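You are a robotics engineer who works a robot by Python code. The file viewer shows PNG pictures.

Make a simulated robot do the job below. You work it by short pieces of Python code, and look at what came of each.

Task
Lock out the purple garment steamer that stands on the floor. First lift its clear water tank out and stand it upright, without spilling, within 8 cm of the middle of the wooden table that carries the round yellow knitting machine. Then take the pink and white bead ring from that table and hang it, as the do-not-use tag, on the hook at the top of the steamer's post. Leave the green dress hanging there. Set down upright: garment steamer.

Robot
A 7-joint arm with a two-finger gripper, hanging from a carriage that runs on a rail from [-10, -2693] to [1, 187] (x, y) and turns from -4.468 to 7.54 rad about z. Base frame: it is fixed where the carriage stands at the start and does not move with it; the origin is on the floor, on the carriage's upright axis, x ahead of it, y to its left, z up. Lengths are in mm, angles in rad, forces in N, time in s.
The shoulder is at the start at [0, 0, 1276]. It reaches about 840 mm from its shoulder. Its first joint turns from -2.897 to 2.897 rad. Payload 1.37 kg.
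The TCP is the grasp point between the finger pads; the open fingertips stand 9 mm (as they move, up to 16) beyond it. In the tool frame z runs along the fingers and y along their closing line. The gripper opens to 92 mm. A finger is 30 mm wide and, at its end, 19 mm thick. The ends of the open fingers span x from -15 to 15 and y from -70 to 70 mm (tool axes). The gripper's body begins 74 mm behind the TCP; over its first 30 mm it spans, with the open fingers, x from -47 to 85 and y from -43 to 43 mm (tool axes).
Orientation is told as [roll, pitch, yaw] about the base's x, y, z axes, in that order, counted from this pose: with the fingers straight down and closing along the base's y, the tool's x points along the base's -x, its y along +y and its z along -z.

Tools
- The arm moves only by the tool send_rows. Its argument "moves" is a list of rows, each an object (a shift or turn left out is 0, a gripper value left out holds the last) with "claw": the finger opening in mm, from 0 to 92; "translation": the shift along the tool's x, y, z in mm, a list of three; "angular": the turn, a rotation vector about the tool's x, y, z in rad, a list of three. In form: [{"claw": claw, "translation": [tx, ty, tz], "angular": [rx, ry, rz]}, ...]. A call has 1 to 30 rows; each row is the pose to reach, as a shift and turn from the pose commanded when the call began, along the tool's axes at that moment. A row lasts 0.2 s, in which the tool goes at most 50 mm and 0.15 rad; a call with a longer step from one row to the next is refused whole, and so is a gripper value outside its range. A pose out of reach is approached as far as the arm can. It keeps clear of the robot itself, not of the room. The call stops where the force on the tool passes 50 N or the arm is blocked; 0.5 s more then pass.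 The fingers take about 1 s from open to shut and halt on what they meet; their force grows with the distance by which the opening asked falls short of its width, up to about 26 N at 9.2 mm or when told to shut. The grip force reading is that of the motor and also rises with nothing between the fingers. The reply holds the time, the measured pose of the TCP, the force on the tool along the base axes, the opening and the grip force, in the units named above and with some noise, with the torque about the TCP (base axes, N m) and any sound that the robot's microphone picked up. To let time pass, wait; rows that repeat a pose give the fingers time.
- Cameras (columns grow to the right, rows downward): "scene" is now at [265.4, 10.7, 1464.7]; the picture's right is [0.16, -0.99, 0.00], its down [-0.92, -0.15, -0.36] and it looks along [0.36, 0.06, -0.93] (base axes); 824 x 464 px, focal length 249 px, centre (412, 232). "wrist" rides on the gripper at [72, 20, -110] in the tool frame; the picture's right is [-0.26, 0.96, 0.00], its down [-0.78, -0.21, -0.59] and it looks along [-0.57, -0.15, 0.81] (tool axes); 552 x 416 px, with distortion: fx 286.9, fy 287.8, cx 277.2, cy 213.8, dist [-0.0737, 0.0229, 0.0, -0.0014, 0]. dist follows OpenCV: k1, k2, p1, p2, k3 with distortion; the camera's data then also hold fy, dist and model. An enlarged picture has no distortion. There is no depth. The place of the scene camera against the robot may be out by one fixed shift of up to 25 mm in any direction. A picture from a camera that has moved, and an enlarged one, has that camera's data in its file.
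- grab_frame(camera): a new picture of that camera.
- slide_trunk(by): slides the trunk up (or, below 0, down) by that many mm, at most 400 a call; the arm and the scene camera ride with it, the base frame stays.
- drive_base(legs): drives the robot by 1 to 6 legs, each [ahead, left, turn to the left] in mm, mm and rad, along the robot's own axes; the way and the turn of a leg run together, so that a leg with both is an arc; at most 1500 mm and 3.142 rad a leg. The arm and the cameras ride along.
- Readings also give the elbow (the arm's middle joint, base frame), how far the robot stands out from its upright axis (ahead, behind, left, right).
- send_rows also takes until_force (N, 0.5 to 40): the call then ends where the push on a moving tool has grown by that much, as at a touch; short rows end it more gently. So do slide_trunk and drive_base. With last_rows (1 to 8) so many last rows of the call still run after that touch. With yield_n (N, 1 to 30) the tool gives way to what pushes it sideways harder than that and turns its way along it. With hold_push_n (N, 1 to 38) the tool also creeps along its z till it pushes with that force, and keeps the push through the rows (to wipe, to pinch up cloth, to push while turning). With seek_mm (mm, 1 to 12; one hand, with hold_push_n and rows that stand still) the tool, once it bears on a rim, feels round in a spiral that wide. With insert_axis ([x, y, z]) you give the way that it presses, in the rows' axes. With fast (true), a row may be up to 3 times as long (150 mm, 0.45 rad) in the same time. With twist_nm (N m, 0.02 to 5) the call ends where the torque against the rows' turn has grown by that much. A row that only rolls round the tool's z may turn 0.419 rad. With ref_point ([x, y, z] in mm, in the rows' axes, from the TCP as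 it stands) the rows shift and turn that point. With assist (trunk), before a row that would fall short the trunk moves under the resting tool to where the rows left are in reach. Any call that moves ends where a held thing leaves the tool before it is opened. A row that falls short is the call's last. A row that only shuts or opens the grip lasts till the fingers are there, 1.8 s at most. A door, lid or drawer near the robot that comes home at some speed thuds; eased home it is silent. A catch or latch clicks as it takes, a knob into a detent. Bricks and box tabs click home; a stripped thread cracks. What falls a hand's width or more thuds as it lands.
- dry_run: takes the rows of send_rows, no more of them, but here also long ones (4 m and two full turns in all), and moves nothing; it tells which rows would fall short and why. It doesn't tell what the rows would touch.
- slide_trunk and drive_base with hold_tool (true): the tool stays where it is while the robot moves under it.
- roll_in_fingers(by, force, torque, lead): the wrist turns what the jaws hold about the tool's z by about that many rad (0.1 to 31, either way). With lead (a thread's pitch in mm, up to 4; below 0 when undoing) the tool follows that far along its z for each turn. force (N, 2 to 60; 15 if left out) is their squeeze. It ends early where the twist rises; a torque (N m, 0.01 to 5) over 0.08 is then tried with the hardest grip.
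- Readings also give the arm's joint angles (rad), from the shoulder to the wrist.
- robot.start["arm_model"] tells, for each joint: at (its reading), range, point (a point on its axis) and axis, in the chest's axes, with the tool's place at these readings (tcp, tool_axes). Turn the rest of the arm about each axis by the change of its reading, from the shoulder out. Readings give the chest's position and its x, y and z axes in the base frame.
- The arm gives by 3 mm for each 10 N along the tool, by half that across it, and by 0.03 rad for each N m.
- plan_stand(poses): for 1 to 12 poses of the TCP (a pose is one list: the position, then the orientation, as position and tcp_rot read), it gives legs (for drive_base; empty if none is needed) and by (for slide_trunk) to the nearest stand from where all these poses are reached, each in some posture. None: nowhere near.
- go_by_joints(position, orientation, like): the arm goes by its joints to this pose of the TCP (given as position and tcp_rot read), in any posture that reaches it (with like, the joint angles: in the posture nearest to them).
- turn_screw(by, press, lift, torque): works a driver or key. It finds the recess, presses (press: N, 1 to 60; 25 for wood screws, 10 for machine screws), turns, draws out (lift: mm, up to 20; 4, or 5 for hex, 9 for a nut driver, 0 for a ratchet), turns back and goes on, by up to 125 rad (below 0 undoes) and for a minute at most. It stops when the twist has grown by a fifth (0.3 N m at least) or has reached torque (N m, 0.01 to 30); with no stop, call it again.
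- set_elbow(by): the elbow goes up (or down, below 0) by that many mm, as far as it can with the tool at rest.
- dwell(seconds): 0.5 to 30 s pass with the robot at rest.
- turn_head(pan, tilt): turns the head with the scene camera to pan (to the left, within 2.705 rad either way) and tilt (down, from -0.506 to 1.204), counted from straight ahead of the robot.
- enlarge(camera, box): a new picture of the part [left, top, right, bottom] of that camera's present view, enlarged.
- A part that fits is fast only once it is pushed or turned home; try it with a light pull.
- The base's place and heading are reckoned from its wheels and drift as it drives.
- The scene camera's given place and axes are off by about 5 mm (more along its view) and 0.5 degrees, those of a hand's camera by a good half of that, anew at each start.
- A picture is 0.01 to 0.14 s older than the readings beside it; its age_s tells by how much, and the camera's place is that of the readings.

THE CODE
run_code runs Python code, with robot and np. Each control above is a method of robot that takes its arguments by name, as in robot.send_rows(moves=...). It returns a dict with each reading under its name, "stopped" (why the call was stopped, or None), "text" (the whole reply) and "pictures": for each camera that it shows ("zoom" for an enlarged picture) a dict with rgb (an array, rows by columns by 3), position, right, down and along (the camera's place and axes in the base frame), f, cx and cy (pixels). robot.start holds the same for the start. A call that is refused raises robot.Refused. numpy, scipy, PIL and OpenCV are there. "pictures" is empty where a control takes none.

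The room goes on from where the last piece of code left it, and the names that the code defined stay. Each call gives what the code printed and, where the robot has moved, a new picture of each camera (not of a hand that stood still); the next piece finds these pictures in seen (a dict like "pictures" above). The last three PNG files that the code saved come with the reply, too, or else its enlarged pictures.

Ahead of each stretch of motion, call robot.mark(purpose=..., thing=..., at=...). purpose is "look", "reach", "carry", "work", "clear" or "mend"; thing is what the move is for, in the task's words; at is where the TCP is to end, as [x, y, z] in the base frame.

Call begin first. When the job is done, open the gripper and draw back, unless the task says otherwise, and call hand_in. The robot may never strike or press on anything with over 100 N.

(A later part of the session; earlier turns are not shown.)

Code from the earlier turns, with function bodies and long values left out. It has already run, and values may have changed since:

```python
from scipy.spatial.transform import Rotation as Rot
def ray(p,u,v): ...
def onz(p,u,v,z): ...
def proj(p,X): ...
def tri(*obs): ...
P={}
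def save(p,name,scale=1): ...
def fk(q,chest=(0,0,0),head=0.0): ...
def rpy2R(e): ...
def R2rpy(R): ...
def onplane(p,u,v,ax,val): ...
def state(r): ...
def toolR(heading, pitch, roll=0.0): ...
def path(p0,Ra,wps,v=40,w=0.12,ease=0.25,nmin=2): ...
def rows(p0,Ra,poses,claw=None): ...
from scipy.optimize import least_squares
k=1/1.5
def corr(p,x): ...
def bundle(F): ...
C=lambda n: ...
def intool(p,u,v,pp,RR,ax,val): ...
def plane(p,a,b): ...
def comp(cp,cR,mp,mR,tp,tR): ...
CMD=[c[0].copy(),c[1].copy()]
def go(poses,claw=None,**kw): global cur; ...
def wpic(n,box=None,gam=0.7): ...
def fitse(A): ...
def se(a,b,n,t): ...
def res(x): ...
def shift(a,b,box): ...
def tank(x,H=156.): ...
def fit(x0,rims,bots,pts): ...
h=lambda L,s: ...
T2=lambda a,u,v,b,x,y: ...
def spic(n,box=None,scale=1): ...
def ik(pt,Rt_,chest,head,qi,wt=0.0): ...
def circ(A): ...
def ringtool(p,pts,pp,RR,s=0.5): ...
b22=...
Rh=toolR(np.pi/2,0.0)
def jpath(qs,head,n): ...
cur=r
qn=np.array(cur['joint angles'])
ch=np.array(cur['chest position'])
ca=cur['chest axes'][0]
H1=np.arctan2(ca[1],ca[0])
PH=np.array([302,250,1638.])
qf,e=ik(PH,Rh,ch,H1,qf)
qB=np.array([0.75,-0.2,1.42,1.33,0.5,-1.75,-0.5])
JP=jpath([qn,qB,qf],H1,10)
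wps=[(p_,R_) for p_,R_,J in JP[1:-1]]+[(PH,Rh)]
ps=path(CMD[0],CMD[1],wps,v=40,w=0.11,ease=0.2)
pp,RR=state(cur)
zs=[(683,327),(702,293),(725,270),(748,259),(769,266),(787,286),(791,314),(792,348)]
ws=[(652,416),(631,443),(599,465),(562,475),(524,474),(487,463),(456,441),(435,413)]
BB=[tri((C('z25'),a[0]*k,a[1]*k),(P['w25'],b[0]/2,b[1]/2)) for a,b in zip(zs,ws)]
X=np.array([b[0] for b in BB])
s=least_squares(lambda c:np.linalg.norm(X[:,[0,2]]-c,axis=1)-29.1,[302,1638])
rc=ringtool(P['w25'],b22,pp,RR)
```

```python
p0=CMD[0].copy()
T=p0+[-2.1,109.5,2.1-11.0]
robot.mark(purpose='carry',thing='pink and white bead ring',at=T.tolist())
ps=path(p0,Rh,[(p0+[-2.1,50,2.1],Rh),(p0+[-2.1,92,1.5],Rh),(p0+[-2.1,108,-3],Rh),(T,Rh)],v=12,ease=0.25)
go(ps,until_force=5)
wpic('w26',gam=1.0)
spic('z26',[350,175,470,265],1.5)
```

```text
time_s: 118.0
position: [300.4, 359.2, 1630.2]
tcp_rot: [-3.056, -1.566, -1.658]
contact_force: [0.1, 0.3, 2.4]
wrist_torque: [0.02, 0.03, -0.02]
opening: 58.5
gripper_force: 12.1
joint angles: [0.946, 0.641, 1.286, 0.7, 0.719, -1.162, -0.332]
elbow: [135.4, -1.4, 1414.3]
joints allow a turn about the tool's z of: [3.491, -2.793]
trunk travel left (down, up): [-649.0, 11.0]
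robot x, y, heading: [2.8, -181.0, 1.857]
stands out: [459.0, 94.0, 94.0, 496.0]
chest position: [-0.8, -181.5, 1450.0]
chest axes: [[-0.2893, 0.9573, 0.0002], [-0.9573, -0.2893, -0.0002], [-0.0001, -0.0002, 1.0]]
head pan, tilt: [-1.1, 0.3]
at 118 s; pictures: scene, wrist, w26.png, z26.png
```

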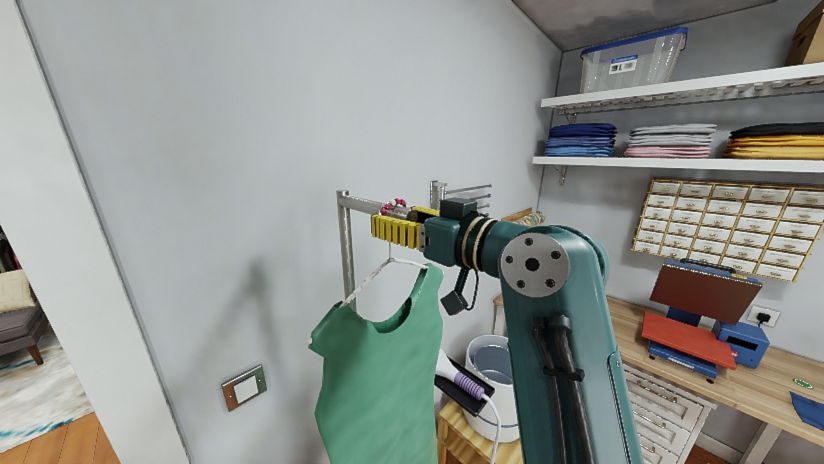

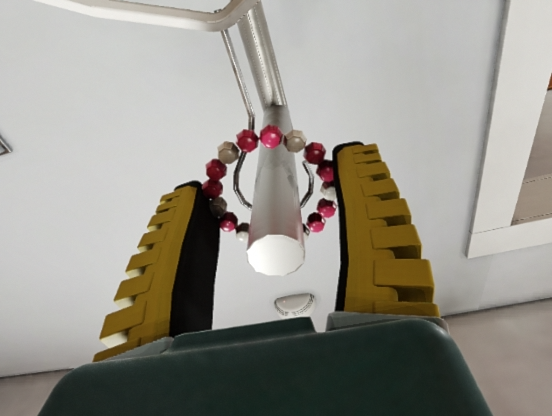

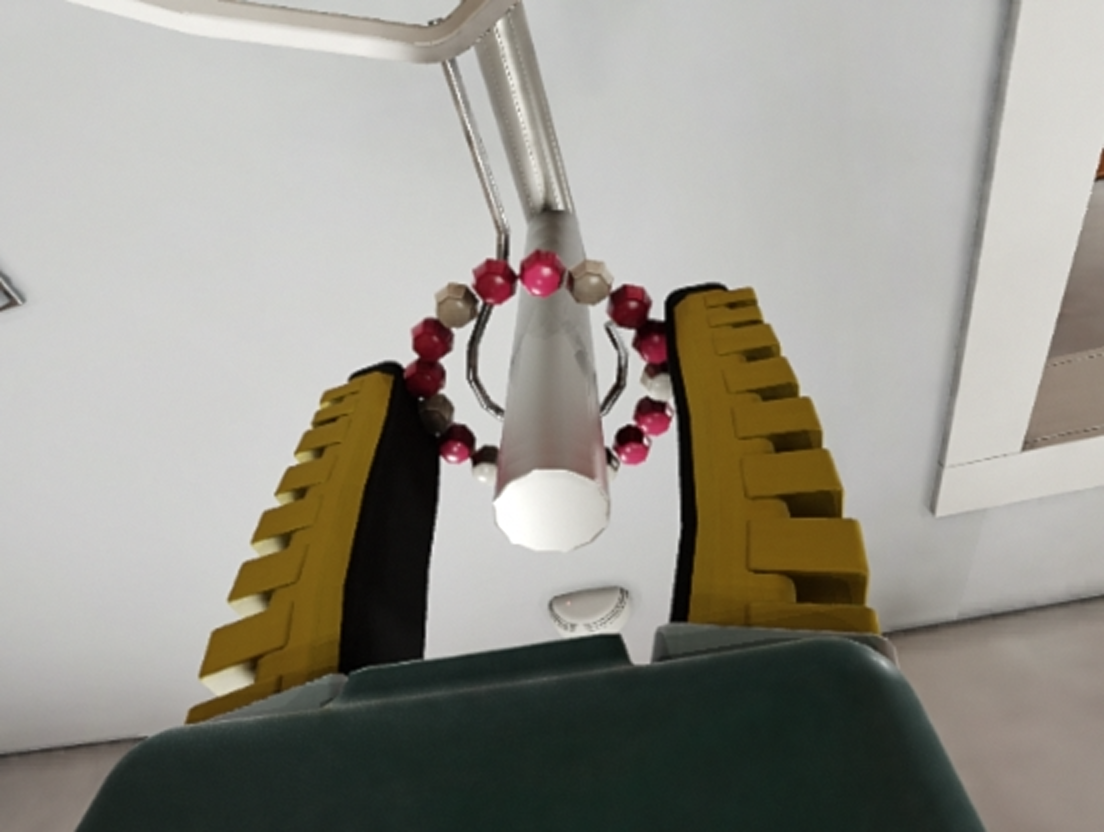

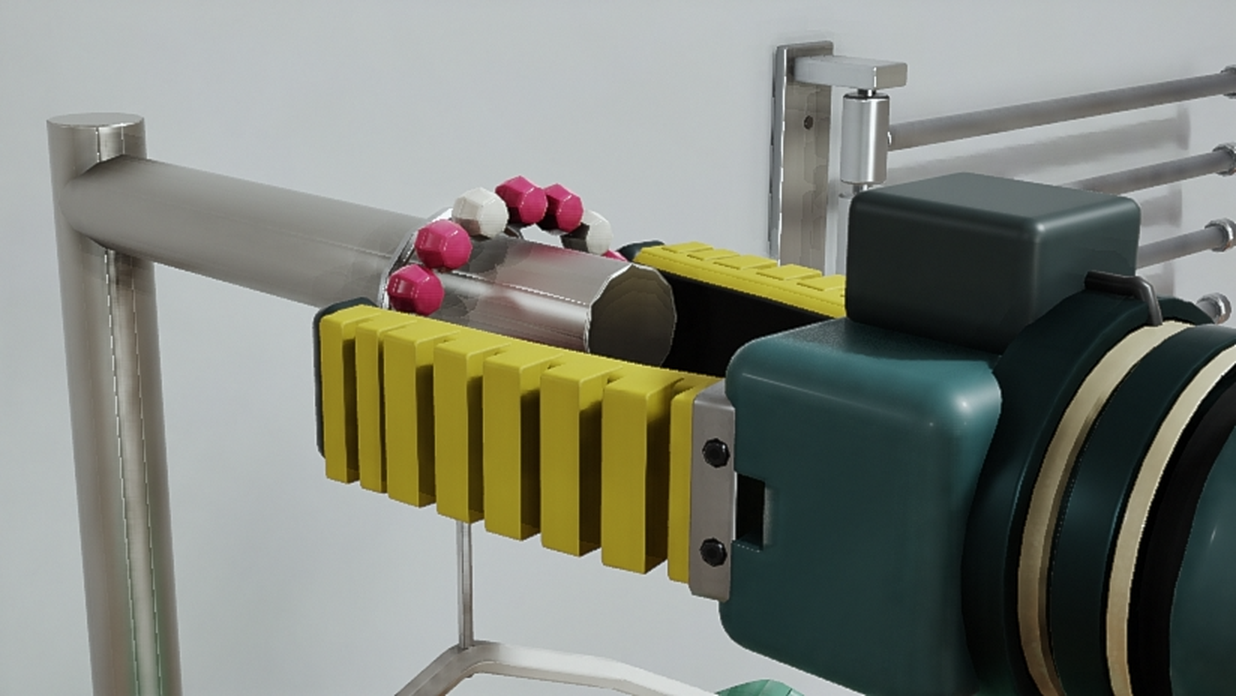

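```python
p0=CMD[0].copy()
E=p0+[0,-160,-15]
robot.mark(purpose='clear',thing='pink and white bead ring',at=E.tolist())
ps=[(p0+[0,0,0.6],Rh)]*4
p2_=path(p0+[0,0,0.6],Rh,[(p0+[0,-60,0],Rh),(E,Rh)],v=28,ease=0.3)
go(ps+p2_,claw=[60,66,75,84]+[90]*len(p2_))
wpic('w27',gam=1.0)
spic('z27',[330,175,450,265],1.5)
```

```text
time_s: 121.8
position: [302.3, 200.8, 1613.4]
tcp_rot: [0.958, -1.569, 0.611]
contact_force: [-0.1, -1.1, 0.2]
wrist_torque: [0.0, 0.02, -0.03]
opening: 89.7
gripper_force: 0.2
joint angles: [1.279, 0.227, 1.464, 1.204, 0.997, -1.436, -0.204]
elbow: [154.7, -78.4, 1349.3]
joints allow a turn about the tool's z of: [3.142, -2.967]
trunk travel left (down, up): [-649.0, 11.0]
robot x, y, heading: [2.8, -181.0, 1.857]
stands out: [341.0, 94.0, 94.0, 467.0]
chest position: [-0.8, -181.6, 1450.0]
chest axes: [[-0.2893, 0.9572, 0.0], [-0.9572, -0.2893, -0.0001], [-0.0001, 0.0, 1.0]]
head pan, tilt: [-1.1, 0.3]
at 122 s; pictures: scene, wrist, w27.png, z27.png
```

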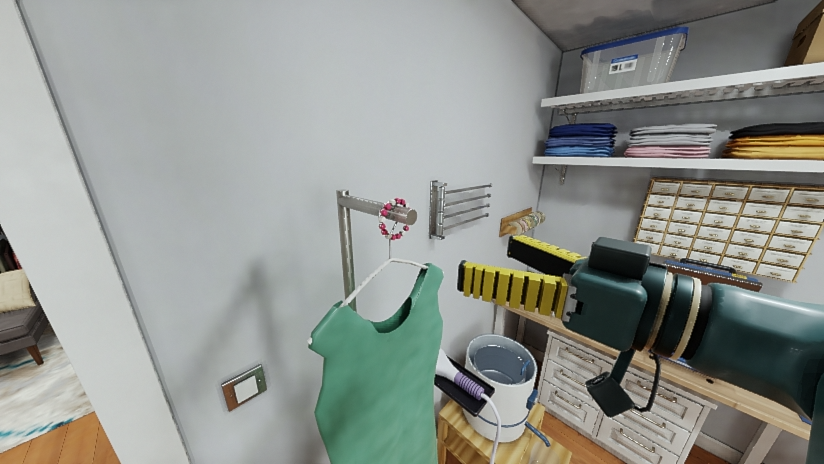

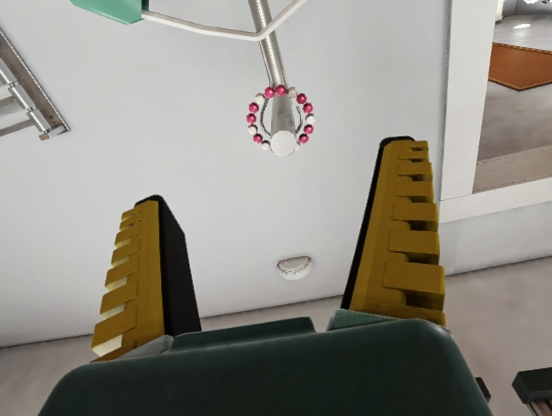

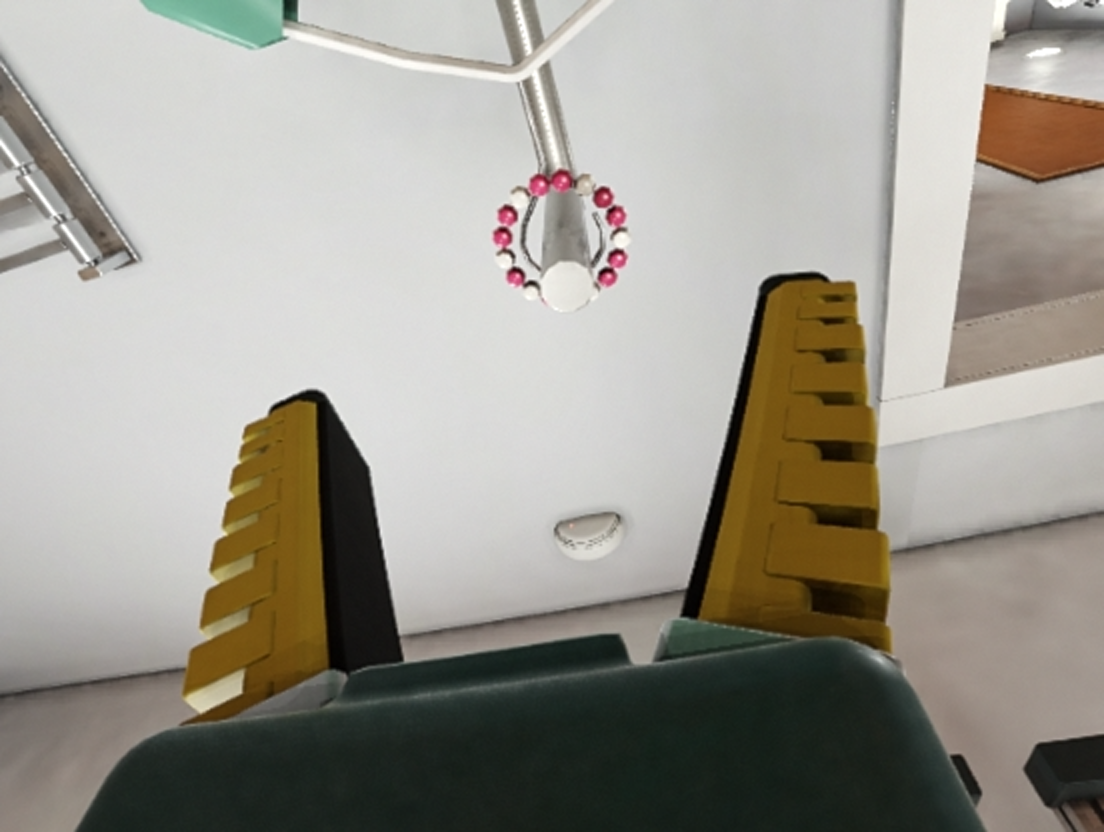

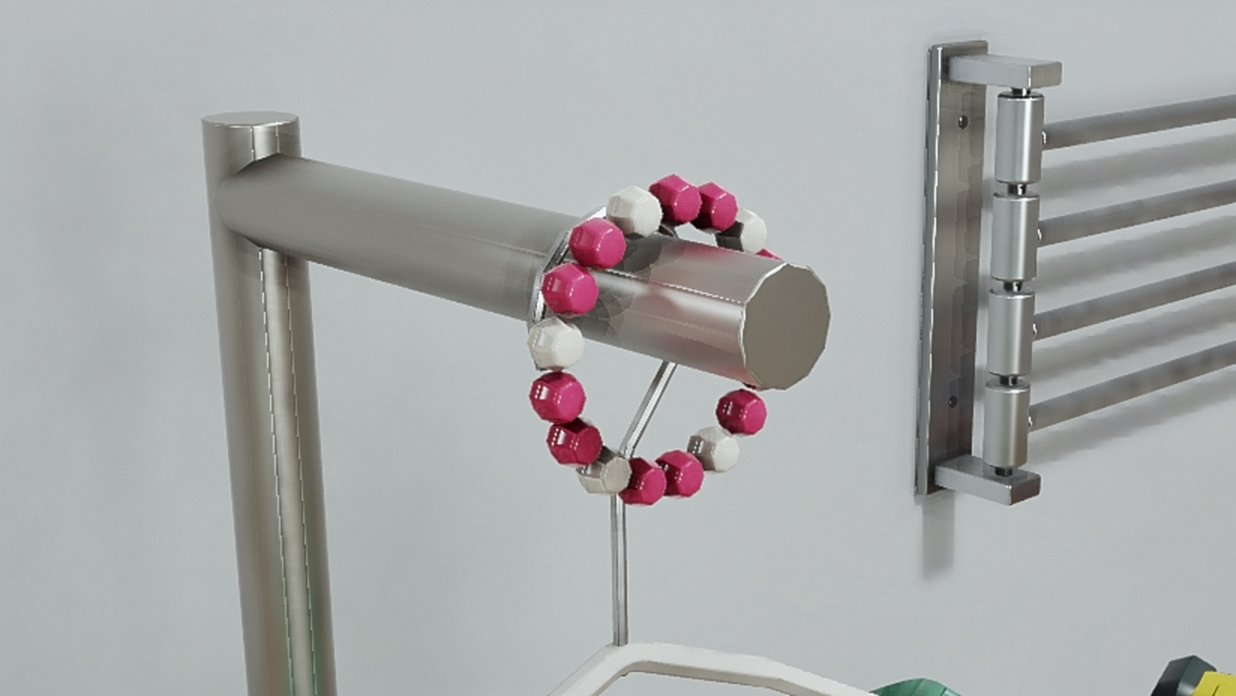

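```python
print('ring bead',tri((C('z27'),644*k,482*k),(P['w27'],562/2,180/2)),'tip',tri((C('z27'),786*k,327*k),(P['w27'],567/2,286/2)))
print('post top before/after',onplane(C('z24'),424*k,147*k,0,302.4),onplane(C('z27'),251*k,119*k,0,302.4))
q=C('s18');cs=[onz(q,u/2,v/2,801) for u,v in [(832,407),(268,270)]]
q15=C('s15');c3=[onz(q15,u/2,v/2,801) for u,v in [(1163,488),(527,335),(306,724)]]
mid=(c3[0]+c3[2])/2;print('corners',cs,c3,'middle',mid)
z=C('z23');s_=1/1.3
rim=np.array([onz(z,u*s_,v*s_,957) for u,v in [(202,300),(222,215),(265,150),(340,129),(420,133),(460,160),(455,225),(425,295),(385,335),(320,347),(240,338)]])
def fse(A):
    def f(x):
        d=(A[:,:2]-x[:2])@Rot.from_euler('z',x[2]).as_matrix()[:2,:2]
        return ((np.abs(d[:,0]/x[3])**3.55+np.abs(d[:,1]/x[3])**3.55)**(1/3.55)-1)*44
    return least_squares(f,[-315,-965,0.25,44]).x
cr=fse(rim);print('tank rim',cr,'off middle',np.linalg.norm(cr[:2]-mid[:2]))
for zz in (845,855,865):
    print(zz-801,fse(np.array([onz(z,u*s_,v*s_,zz) for u,v in [(408,360),(425,295),(465,232),(530,217),(600,224),(627,250),(615,320),(585,380),(530,401),(440,398)]])))
```

```text
ring bead (array([ 297.005,  371.633, 1601.835]), [0.6, 0.6]) tip (array([ 304.718,  338.4  , 1639.578]), [0.3, 0.3])
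post top before/after [ 302.4    522.628 1661.237] [ 302.4    522.593 1661.257]
corners [array([-672.76 , -348.178,  801.   ]), array([ -684.335, -1581.471,   801.   ])] [array([-667.066, -348.477,  801.   ]), array([ -679.229, -1584.288,   801.   ]), array([   37.469, -1587.071,   801.   ])] middle [-314.798 -967.774  801.   ]
tank rim [-318.033 -958.252    0.231   44.409] off middle 10.056670568637259
44 [-320.14  -975.083    0.24    42.975]
54 [-319.198 -965.973    0.24    42.433]
64 [-318.257 -956.862    0.24    41.891]
at 122 s; pictures: none, as the robot has not moved
```

Request:
hand_in()

```text
Handed in.
```

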